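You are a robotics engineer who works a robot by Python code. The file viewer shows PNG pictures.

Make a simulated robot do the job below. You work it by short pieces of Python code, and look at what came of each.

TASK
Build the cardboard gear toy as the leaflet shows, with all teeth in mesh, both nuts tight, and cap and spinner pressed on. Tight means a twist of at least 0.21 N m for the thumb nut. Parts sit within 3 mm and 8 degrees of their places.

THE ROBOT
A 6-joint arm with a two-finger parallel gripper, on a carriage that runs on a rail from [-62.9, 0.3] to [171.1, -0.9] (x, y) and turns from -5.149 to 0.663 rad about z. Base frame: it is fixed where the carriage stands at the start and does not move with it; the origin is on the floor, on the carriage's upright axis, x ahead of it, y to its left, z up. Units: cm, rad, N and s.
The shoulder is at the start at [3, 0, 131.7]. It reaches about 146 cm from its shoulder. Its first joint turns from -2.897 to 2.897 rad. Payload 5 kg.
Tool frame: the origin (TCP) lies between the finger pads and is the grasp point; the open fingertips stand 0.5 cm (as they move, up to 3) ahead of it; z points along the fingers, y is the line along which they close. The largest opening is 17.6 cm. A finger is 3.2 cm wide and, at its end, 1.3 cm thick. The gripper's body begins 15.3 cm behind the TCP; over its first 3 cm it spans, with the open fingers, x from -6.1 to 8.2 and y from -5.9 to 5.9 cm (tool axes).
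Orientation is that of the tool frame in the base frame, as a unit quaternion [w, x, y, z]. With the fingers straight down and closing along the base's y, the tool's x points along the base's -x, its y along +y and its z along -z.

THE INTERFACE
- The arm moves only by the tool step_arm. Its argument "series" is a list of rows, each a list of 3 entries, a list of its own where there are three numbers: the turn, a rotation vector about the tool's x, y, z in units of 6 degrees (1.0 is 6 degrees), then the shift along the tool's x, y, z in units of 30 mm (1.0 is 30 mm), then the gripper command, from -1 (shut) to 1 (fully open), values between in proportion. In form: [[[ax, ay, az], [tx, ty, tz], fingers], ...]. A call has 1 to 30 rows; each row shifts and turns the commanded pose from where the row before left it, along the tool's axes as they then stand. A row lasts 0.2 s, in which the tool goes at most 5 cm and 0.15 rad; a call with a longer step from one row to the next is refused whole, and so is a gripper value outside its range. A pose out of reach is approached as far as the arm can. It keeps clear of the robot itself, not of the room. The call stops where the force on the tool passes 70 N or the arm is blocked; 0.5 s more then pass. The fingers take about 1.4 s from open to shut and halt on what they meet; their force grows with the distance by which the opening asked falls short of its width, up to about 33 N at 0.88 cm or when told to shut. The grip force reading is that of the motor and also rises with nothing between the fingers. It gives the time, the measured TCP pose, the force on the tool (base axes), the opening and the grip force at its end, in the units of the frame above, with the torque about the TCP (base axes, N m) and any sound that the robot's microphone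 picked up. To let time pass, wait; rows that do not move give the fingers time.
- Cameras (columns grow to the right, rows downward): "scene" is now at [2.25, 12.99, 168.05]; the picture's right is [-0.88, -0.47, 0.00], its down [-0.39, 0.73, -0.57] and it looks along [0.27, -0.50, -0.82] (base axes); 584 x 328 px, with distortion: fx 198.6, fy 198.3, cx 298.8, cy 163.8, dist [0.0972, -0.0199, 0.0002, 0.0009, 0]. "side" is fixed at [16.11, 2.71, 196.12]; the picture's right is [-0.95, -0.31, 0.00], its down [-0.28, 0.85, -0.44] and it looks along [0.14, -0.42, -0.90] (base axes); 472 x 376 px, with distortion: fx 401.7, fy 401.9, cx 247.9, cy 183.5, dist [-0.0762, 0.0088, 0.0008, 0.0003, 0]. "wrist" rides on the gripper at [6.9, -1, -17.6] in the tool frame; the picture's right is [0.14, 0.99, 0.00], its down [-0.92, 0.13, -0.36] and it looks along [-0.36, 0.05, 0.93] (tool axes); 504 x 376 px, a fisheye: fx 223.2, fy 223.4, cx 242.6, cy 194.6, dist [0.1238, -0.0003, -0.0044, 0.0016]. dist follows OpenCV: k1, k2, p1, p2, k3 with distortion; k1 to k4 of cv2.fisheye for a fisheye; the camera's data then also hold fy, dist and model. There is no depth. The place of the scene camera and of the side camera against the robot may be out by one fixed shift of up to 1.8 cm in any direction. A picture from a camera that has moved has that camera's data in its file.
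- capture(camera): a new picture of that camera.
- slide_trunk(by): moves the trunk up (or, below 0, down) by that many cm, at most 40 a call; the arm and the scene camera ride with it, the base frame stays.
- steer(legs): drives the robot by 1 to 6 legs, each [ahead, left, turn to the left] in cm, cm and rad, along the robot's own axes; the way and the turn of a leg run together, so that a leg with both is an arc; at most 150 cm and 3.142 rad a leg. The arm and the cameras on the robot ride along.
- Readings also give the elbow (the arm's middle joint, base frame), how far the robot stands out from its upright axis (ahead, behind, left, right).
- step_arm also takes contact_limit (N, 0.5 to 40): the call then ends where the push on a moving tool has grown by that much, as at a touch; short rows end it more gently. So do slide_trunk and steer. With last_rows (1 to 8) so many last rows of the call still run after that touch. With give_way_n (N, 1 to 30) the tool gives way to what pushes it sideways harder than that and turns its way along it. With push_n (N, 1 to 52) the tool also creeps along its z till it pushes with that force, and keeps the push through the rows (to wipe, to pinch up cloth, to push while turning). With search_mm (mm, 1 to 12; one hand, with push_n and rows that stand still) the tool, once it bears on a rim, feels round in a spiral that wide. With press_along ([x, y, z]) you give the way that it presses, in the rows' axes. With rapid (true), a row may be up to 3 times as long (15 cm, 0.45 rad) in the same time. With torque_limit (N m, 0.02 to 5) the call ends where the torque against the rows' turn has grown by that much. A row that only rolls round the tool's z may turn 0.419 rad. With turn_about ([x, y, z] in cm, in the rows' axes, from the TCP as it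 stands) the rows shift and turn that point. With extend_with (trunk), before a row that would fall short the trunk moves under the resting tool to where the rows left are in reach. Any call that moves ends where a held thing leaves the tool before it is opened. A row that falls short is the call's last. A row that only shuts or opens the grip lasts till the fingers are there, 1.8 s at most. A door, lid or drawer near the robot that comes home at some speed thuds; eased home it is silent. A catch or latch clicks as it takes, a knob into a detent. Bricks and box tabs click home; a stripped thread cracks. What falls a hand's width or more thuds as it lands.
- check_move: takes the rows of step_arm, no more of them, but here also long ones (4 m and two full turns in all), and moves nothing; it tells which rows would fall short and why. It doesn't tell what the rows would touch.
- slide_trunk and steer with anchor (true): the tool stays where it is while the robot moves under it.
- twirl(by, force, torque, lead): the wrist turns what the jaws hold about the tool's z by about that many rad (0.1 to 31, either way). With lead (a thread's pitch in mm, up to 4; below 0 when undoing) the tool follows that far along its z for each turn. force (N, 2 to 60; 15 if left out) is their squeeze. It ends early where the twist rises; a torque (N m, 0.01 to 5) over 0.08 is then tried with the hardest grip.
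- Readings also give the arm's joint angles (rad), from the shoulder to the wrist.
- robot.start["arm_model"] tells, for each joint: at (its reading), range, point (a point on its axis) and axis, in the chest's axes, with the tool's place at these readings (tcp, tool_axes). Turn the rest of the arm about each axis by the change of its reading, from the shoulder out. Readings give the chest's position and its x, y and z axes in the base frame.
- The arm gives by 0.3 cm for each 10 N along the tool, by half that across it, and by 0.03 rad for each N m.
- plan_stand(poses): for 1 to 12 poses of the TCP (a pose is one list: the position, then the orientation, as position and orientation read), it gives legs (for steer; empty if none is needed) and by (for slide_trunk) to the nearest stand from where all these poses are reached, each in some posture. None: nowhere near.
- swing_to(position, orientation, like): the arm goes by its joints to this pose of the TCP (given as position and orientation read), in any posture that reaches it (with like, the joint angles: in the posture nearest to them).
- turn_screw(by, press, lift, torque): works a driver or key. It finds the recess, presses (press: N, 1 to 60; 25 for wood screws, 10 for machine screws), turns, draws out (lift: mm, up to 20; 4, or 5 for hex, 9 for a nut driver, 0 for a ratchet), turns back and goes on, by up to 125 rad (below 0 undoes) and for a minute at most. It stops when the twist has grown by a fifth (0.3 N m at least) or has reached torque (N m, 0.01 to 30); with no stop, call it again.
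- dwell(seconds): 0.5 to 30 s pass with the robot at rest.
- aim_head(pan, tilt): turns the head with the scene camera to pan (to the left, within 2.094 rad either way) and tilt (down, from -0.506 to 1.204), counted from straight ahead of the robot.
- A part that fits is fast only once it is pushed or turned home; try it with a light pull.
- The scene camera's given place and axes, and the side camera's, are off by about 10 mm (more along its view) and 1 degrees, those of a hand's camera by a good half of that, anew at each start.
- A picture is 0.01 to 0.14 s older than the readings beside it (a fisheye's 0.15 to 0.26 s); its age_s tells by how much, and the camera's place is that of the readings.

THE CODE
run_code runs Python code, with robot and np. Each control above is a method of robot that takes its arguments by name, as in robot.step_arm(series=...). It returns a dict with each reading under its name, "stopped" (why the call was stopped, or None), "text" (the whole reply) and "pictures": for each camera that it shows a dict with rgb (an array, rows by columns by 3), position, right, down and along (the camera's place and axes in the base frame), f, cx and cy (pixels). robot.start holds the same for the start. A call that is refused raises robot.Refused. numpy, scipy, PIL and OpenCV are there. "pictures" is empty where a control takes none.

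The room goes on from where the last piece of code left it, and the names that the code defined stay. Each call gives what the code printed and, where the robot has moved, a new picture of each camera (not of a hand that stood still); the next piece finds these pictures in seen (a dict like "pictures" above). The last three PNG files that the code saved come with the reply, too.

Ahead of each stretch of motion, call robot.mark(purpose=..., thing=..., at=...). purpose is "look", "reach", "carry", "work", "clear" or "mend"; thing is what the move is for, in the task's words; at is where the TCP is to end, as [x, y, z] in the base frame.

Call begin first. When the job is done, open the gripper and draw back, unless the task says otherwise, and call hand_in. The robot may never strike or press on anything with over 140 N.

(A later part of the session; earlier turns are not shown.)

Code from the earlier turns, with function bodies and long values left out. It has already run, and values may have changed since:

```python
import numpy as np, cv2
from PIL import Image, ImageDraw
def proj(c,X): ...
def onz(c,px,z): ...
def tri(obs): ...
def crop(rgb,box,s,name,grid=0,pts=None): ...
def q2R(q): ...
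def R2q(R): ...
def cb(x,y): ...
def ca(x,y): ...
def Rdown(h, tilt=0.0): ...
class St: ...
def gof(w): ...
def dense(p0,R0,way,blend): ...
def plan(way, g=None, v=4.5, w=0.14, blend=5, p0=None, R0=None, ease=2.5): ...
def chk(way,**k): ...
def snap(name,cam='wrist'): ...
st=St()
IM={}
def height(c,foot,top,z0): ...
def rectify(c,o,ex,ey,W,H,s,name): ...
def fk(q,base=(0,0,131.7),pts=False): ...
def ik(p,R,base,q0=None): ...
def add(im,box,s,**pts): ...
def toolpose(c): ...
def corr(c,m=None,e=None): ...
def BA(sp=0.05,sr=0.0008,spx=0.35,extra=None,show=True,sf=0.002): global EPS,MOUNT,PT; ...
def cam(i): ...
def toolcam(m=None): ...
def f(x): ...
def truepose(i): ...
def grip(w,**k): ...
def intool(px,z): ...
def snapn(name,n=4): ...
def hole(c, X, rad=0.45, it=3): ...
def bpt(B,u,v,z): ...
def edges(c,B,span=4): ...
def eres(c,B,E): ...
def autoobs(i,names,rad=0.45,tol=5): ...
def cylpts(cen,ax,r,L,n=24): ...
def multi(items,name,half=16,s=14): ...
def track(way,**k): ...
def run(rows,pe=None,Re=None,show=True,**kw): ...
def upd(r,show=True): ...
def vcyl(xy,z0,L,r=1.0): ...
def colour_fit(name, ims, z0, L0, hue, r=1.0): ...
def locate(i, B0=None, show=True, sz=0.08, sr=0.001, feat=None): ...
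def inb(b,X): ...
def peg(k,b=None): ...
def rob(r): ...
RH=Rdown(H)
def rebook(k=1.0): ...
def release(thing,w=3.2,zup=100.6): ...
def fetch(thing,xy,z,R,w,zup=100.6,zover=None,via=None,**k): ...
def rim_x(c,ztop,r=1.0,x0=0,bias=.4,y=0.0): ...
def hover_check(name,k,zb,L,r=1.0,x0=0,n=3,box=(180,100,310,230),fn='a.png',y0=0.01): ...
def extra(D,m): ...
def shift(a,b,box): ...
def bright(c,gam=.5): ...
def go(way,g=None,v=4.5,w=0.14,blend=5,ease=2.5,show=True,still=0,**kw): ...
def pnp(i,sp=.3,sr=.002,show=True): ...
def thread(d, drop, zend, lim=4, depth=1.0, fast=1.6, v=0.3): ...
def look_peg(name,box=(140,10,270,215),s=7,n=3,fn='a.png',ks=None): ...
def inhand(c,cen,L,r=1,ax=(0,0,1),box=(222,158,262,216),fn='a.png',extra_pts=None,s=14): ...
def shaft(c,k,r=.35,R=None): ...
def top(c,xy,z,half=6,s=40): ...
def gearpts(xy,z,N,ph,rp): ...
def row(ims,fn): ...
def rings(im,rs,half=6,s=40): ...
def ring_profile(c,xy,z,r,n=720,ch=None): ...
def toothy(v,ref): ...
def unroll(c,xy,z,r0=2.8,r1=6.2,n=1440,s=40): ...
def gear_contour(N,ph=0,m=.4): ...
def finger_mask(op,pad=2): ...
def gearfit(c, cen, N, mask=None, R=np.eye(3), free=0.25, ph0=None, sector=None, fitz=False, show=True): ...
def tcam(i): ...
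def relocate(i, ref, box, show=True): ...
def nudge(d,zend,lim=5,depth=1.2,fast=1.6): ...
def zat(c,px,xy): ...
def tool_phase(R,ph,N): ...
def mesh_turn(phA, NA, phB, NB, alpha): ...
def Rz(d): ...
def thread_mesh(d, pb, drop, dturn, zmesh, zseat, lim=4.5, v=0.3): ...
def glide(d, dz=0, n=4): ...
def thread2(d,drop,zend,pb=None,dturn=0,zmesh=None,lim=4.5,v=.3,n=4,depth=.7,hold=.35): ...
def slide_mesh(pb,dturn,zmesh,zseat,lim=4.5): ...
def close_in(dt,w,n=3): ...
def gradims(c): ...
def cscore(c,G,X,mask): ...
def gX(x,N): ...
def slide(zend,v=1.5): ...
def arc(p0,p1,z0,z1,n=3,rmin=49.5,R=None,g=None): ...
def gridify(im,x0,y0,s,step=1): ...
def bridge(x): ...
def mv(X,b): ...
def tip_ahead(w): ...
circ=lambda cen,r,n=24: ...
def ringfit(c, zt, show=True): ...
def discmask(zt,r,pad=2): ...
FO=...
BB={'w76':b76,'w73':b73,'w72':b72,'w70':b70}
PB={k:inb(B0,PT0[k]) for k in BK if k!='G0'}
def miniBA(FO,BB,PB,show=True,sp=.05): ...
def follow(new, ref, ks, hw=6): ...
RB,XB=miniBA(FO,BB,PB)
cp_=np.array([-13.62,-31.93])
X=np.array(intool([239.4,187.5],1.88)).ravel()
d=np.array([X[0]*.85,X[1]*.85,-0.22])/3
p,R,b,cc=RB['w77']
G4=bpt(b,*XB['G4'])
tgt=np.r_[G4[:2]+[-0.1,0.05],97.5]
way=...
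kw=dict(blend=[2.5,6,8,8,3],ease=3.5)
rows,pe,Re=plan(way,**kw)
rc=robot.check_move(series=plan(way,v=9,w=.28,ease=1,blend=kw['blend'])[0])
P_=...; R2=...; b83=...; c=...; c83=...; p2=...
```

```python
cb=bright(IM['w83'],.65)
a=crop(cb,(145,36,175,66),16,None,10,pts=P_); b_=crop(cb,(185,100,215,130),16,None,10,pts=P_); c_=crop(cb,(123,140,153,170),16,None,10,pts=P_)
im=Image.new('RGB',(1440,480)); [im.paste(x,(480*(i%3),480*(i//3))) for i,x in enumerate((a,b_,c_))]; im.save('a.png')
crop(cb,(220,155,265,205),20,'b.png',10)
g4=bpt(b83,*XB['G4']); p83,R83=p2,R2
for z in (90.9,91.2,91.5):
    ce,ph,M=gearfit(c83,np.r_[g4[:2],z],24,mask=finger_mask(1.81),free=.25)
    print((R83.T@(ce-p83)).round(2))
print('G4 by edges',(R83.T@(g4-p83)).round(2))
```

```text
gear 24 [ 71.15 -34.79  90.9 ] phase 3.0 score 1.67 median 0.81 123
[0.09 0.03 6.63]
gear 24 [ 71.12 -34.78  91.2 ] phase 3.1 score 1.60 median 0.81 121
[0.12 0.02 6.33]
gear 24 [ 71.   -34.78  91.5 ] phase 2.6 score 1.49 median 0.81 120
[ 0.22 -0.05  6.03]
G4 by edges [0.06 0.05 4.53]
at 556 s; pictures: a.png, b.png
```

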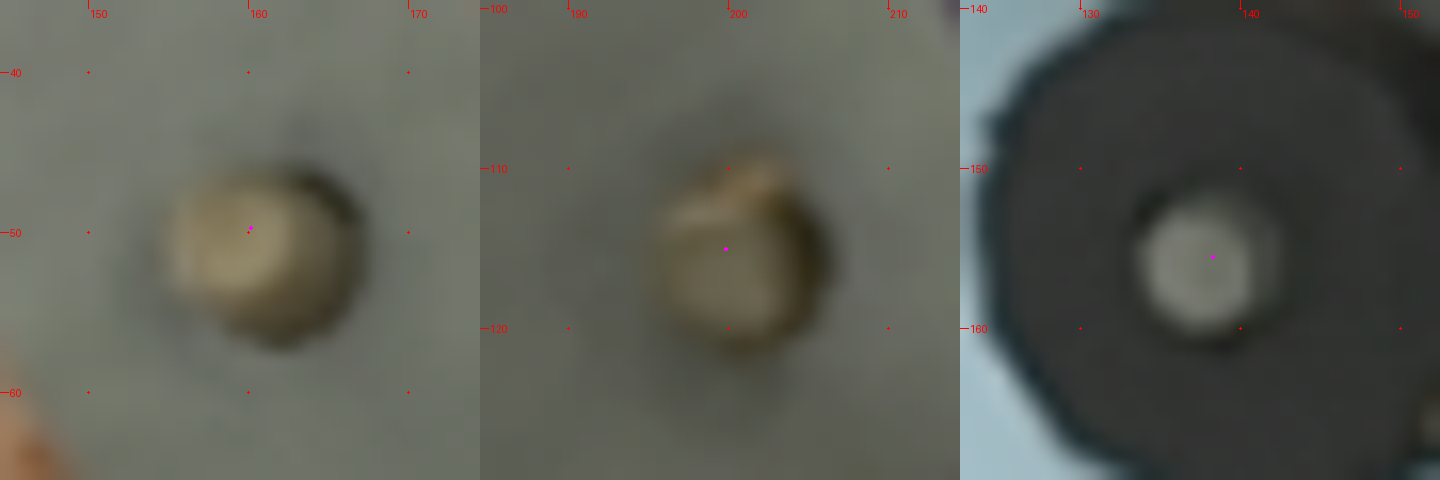

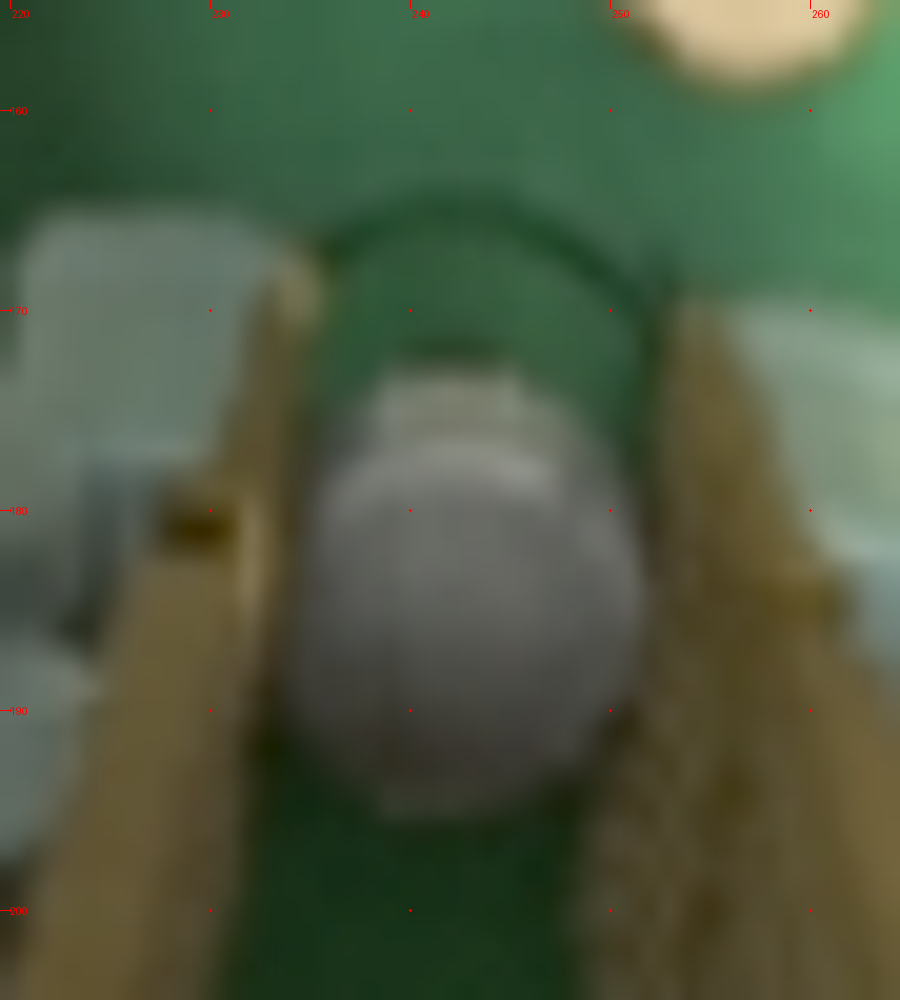

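```python
FO.pop('w79',None)
FO['w83']=dict(G2=(159.3,50.1),G3=(199.6,116.1),Pb=(137.4,156.2)); BB['w83']=b83
RB,XB=miniBA(FO,BB,PB,show=False)
p,R,b,cc=RB['w83']
print('G4 tool',(R.T@(bpt(b,*XB['G4'])-p)).round(3),[ (proj(cc,bpt(b,*XB[k]))[0]-FO['w83'][k]).round(1) for k in FO['w83']])
for z in (90.6,90.9):
    ce,ph,M=gearfit(cc,np.r_[g4[:2],z],24,mask=finger_mask(1.81),free=.25); print((R.T@(ce-p)).round(2))
print(intool([242.4,186.2],2.15))
```

```text
G4 tool [-2.000e-03  1.100e-02  4.472e+00] [array([0.1, 0.1]), array([-0.2, -0.1]), array([0.1, 0. ])]
gear 24 [ 71.18 -34.8   90.6 ] phase 2.9 score 1.65 median 0.80 123
[0.07 0.04 6.87]
gear 24 [ 71.15 -34.79  90.9 ] phase 3.1 score 1.67 median 0.81 123
[0.1  0.03 6.57]
[0.02963015 0.04739976 2.15      ]
at 556 s; pictures: none, as the robot has not moved
```

```python
robot.mark(purpose='carry',thing='cap',at=[71.17,-34.8,95.6])
G=st.g
rows=[[[0,0,0],[0,0,dz/3],G] for dz in [.12,.22,.22,.18,.14]+[.11]*9]
r=run(rows,contact_limit=4)
c=snapn('w84',4); crop(bright(c,.65),(190,120,300,220),9,'a.png',10)
```

```text
t 559.0 p [71.12, -34.8, 95.67] h -33.0 z [ 0.003 -0.003 -1.   ] F [0.5, 1.0, 0.2] T [-0.01, -0.01, 0.01] open 1.81 31.8
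   err [-0.03 -0.05  0.04] [-0.17 -0.19  0.01]
at 559 s; pictures: scene, wrist, side, a.png
```

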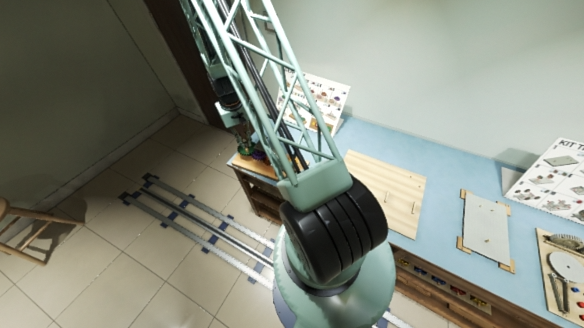

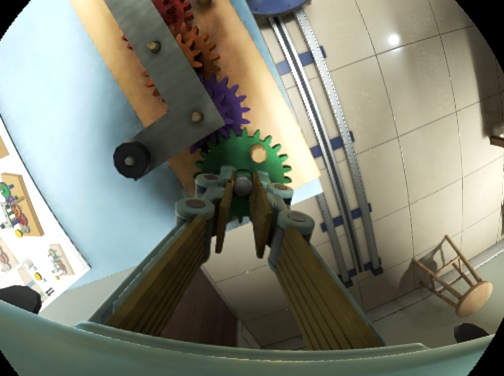

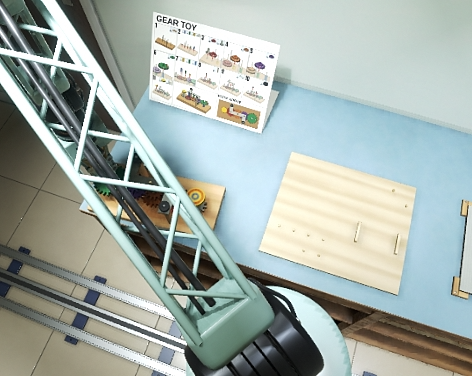

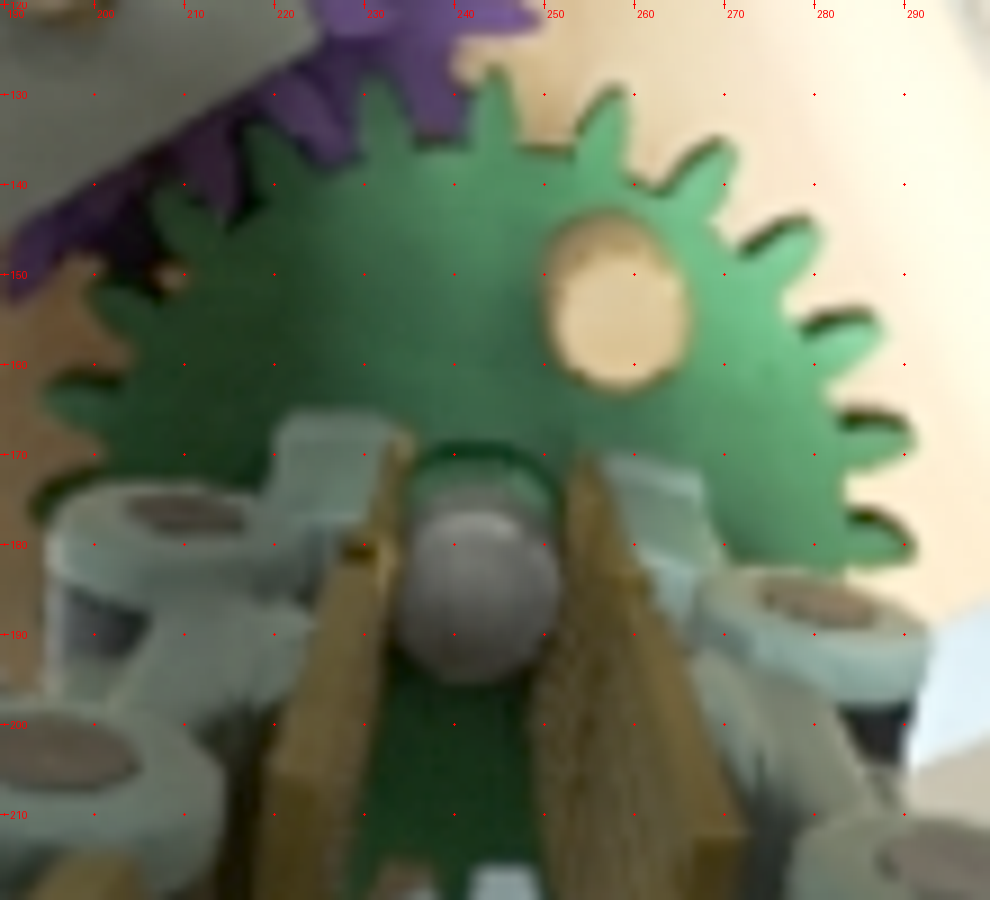

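```python
robot.mark(purpose='work',thing='cap',at=[71.12,-34.8,95.5])
r=run([[[0,0,0],[0,0,0],G]]*7,push_n=14)
c=snapn('w85',4); crop(bright(c,.65),(190,120,300,220),9,'a.png',10)
```

```text
t 560.6 p [71.21, -34.71, 95.54] h -33.0 z [ 0.003 -0.003 -1.   ] F [-1.1, 0.0, 17.6] T [0.07, 0.01, 0.04] open 1.81 31.2
   > mean force: [-0.64, 0.24, 12.5]
   > heard: snap
at 561 s; pictures: scene, wrist, side, a.png
```

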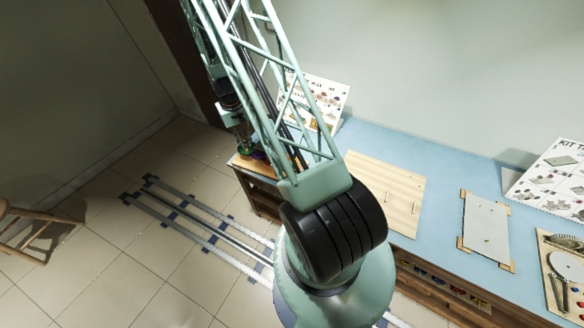

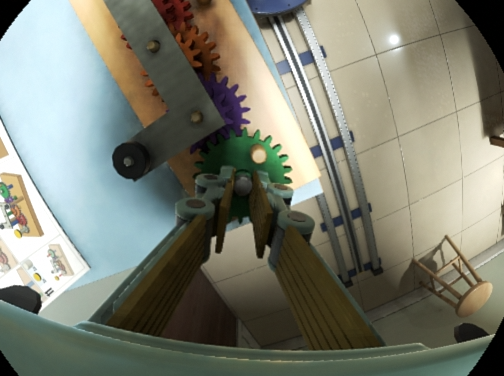

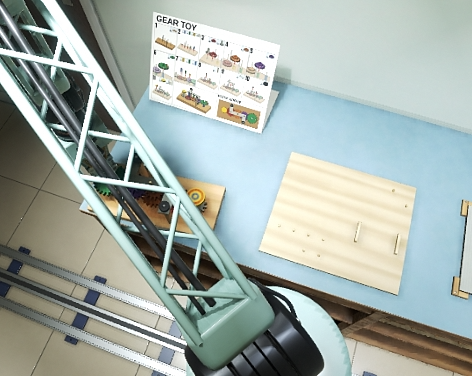

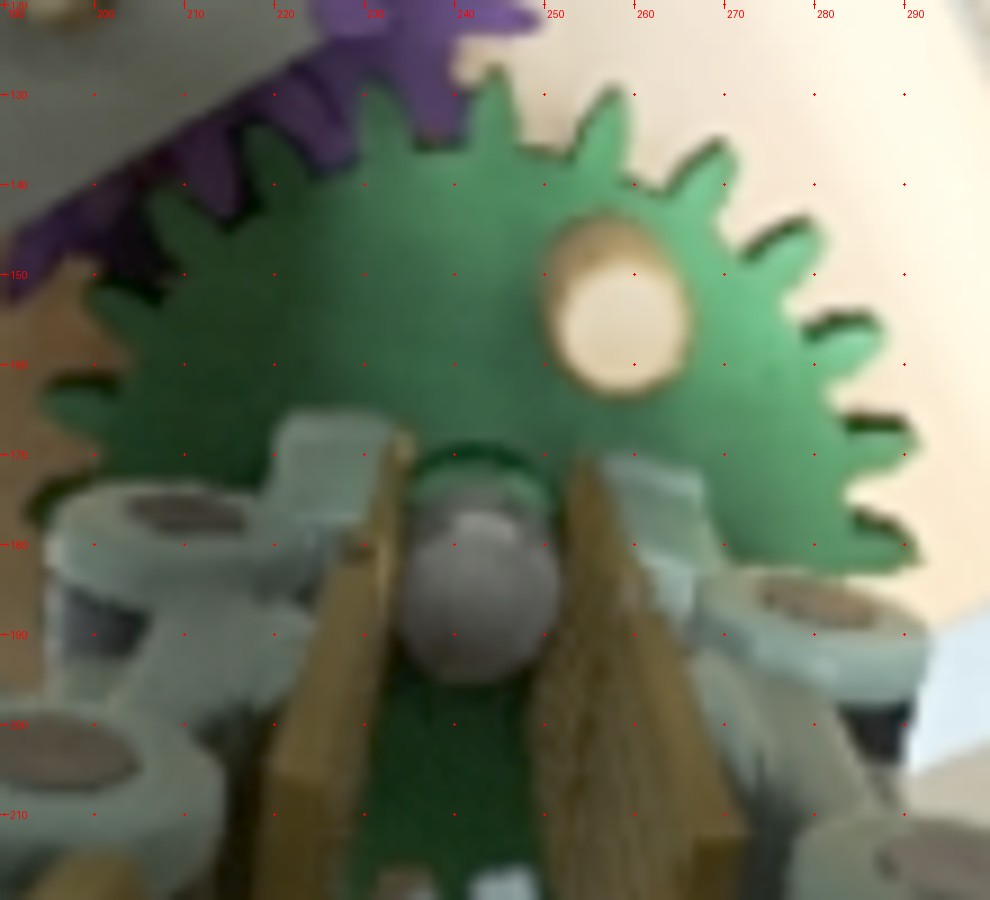

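```python
robot.mark(purpose='clear',thing='cap',at=[64,-38,113])
st.cp=st.p+[0,0,-0.42]
rows=[[[0,0,0],[0,0,-.25/3],gof(1.0)],[[0,0,0],[0,0,-.15/3],gof(2.2)],[[0,0,0],[0,0,0],gof(3.0)],[[0,0,0],[0,0,0],gof(3.0)]]
r=run(rows)
way=[(np.r_[st.cp[:2],102.5],None,gof(3.2)),(np.array([64,-38,113.]),RH,1.0)]
if r['opening']>2.6:
    r=go(way,blend=2.0,ease=3,still=3)
c=snapn('w86',4)
crop(bright(c,.8),(130,70,350,290),5.5,'a.png')
```

```text
t 561.7 p [71.2, -34.75, 95.43] h -33.0 z [ 0.003 -0.003 -1.   ] F [0.2, 0.2, 1.2] T [0.03, 0.02, 0.01] open 2.95 0.1
   > mean force: [0.0, -0.43, 0.24]
   err [-0.01 -0.04 -0.09] [0. 0. 0.]
t 564.1 p [63.94, -38.1, 112.91] h -32.9 z [ 0.003  0.003 -1.   ] F [-0.3, -0.8, 0.9] T [-0.01, -0.03, 0.01] open 17.58 0.1
   > mean force: [-0.08, -0.22, 0.04]
   err [-0.06 -0.1  -0.09] [ 0.19 -0.17  0.12]
at 564 s; pictures: scene, wrist, side, a.png
```

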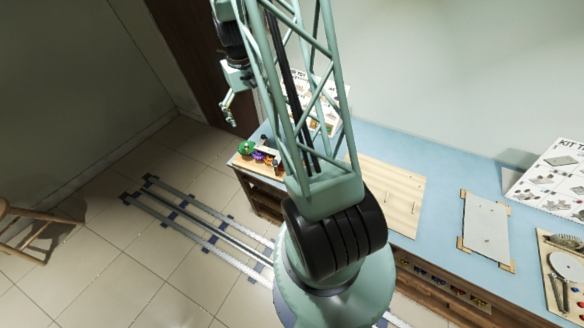

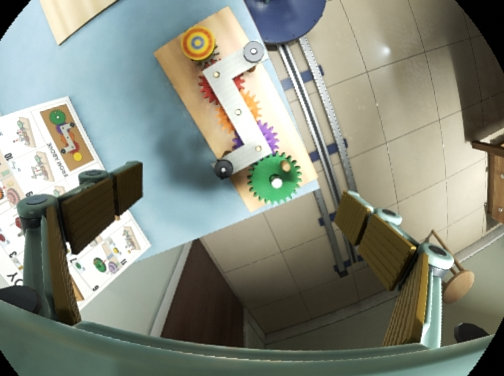

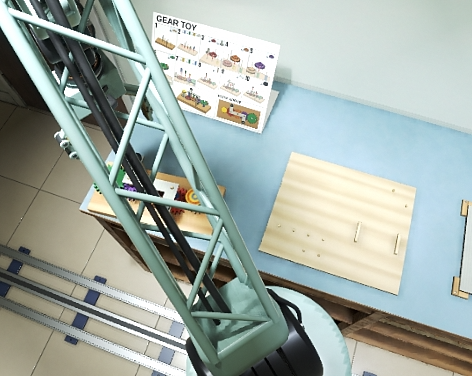

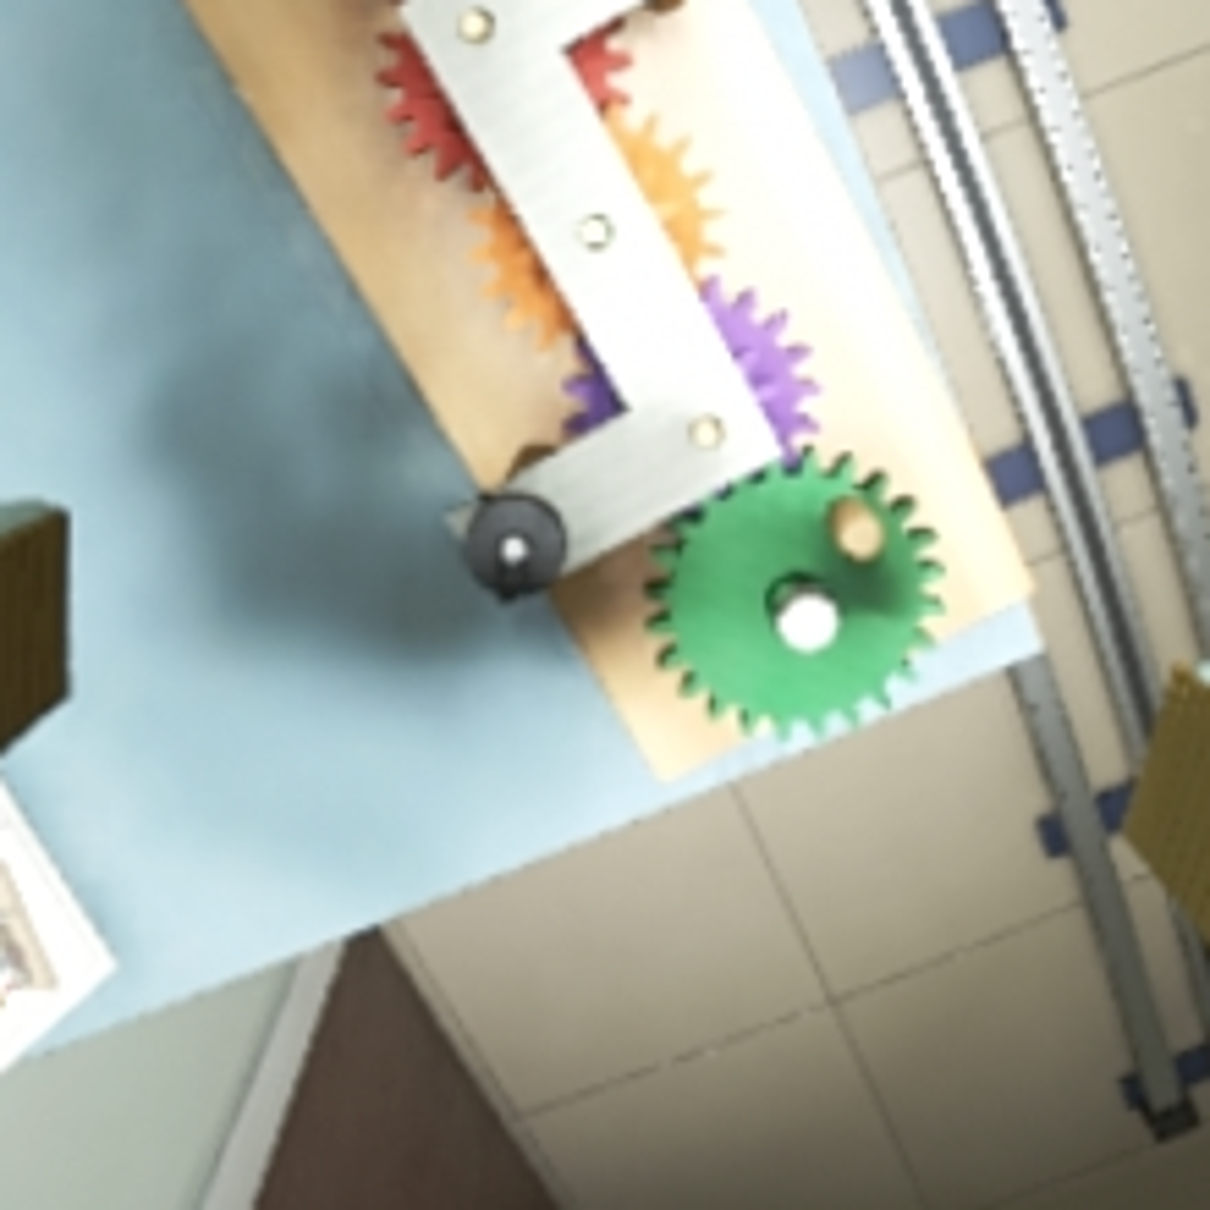

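```python
b86,p86,R86,c86,E=locate('w86')
def ring(b,k,z,r,n=20): 
    X=bpt(b,XB[k][0],XB[k][1],z); return circ(X,r,n)
pts=np.r_[ring(b86,'stub',92.7,2.7,28),ring(b86,'G4',93.45,.9,10),ring(b86,'Pa',96.55,1.45,14),ring(b86,'Pb',96.55,1.45,14)]
crop(bright(IM['w86'],1.1),(150,5,325,215),5.5,'a.png',0,pts=proj(c86,pts))
ims=[]
for i,k in [('w76','Pb'),('w76','Pa'),('w83','Pb'),('w72','Pb'),('w80','Pa'),('w85','Pb')]:
    if i in RB: p,R,b,cc=RB[i]
    else: b,p,R,cc,_=locate(i,show=False)
    q=proj(cc,ring(b,k,96,0,1))[0].astype(int)
    ims.append(crop(bright(IM[i],.6),(q[0]-25,q[1]-25,q[0]+25,q[1]+25),8,None,0,pts=proj(cc,np.r_[ring(b,k,96.55,1.45),ring(b,k,95.3,1.45)])))
im=Image.new('RGB',(1200,800)); [im.paste(x,(400*(i%3),400*(i//3))) for i,x in enumerate(ims)]; im.save('b.png')
s=robot.capture(camera='scene')['pictures']['scene']; crop(s['rgb'],(215,120,325,195),10,'c.png')
```

```text
w86 [9, 38, 25, 83] B [ 58.11 -35.62] 0.0832 dz -0.07 [-0.   -0.01] mad 0.10
at 564 s; pictures: a.png, b.png, c.png
```

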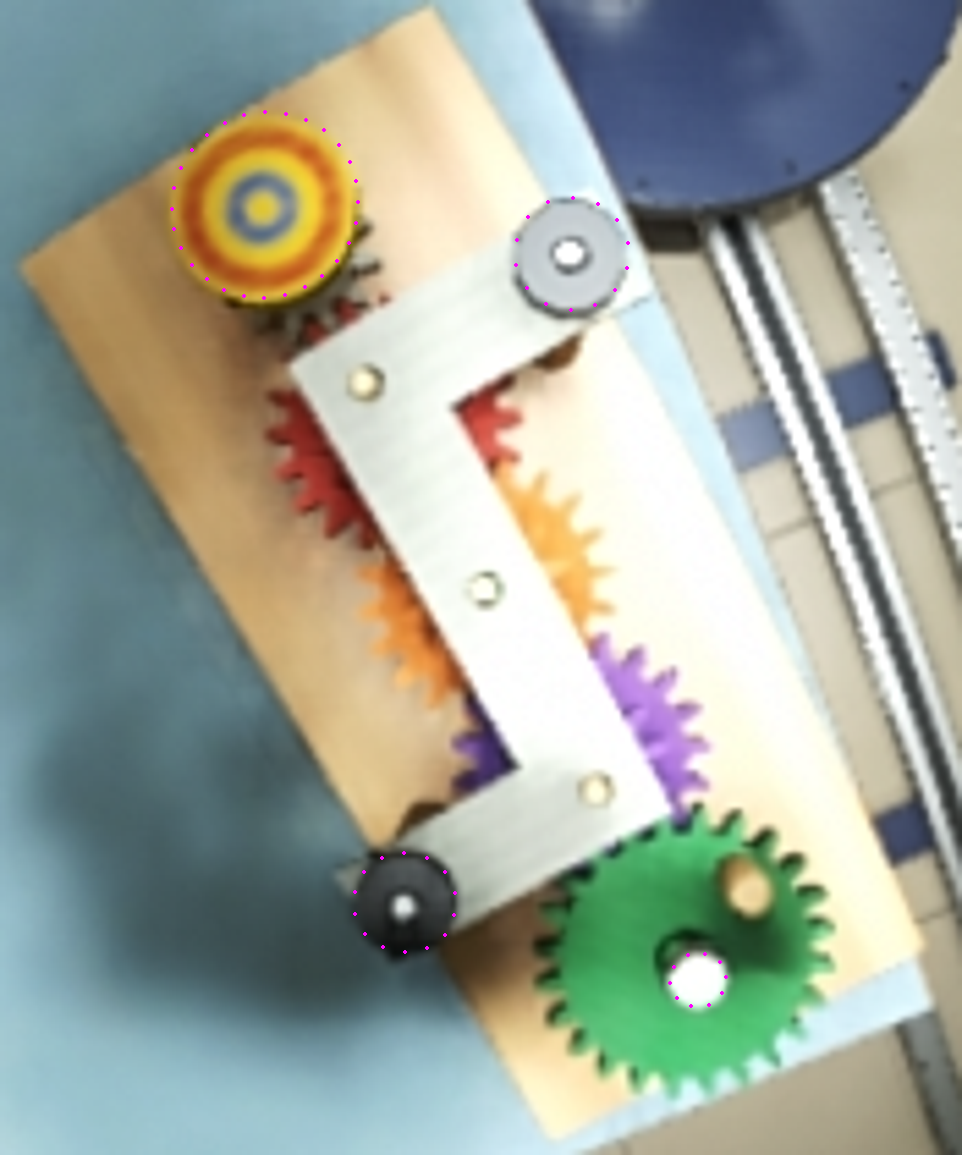

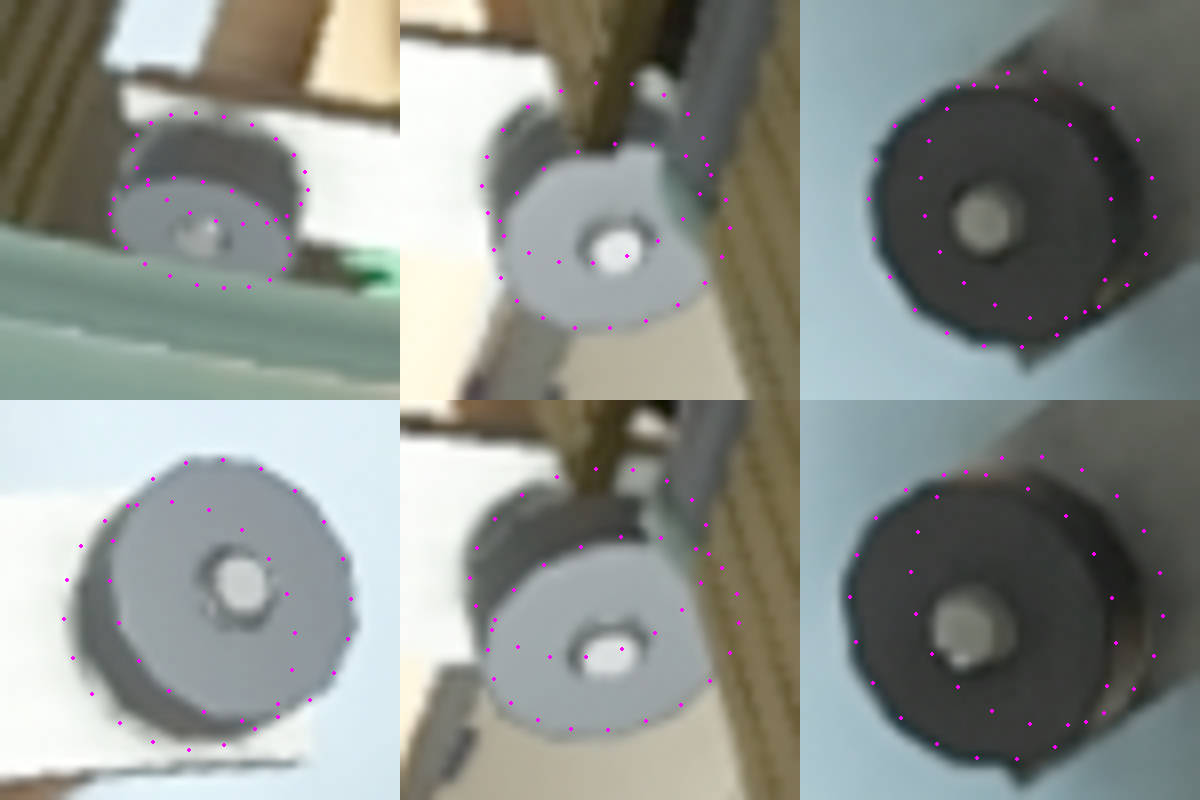

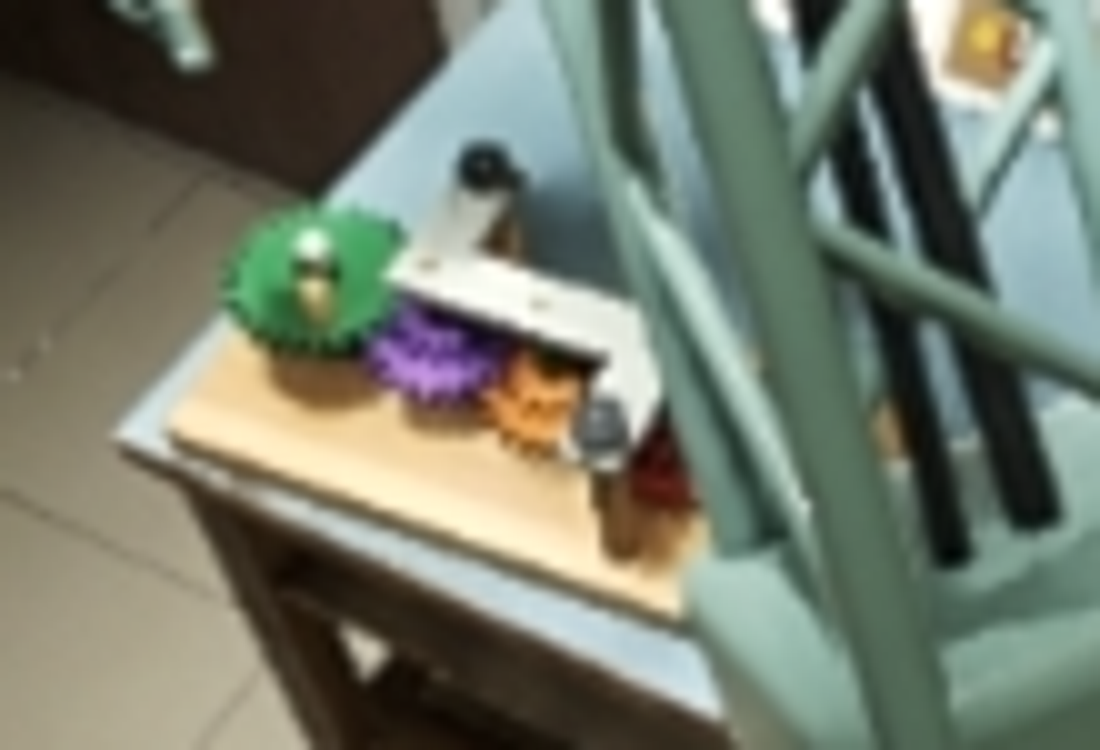

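Request:
hand_in()

```text
Handed in.
```

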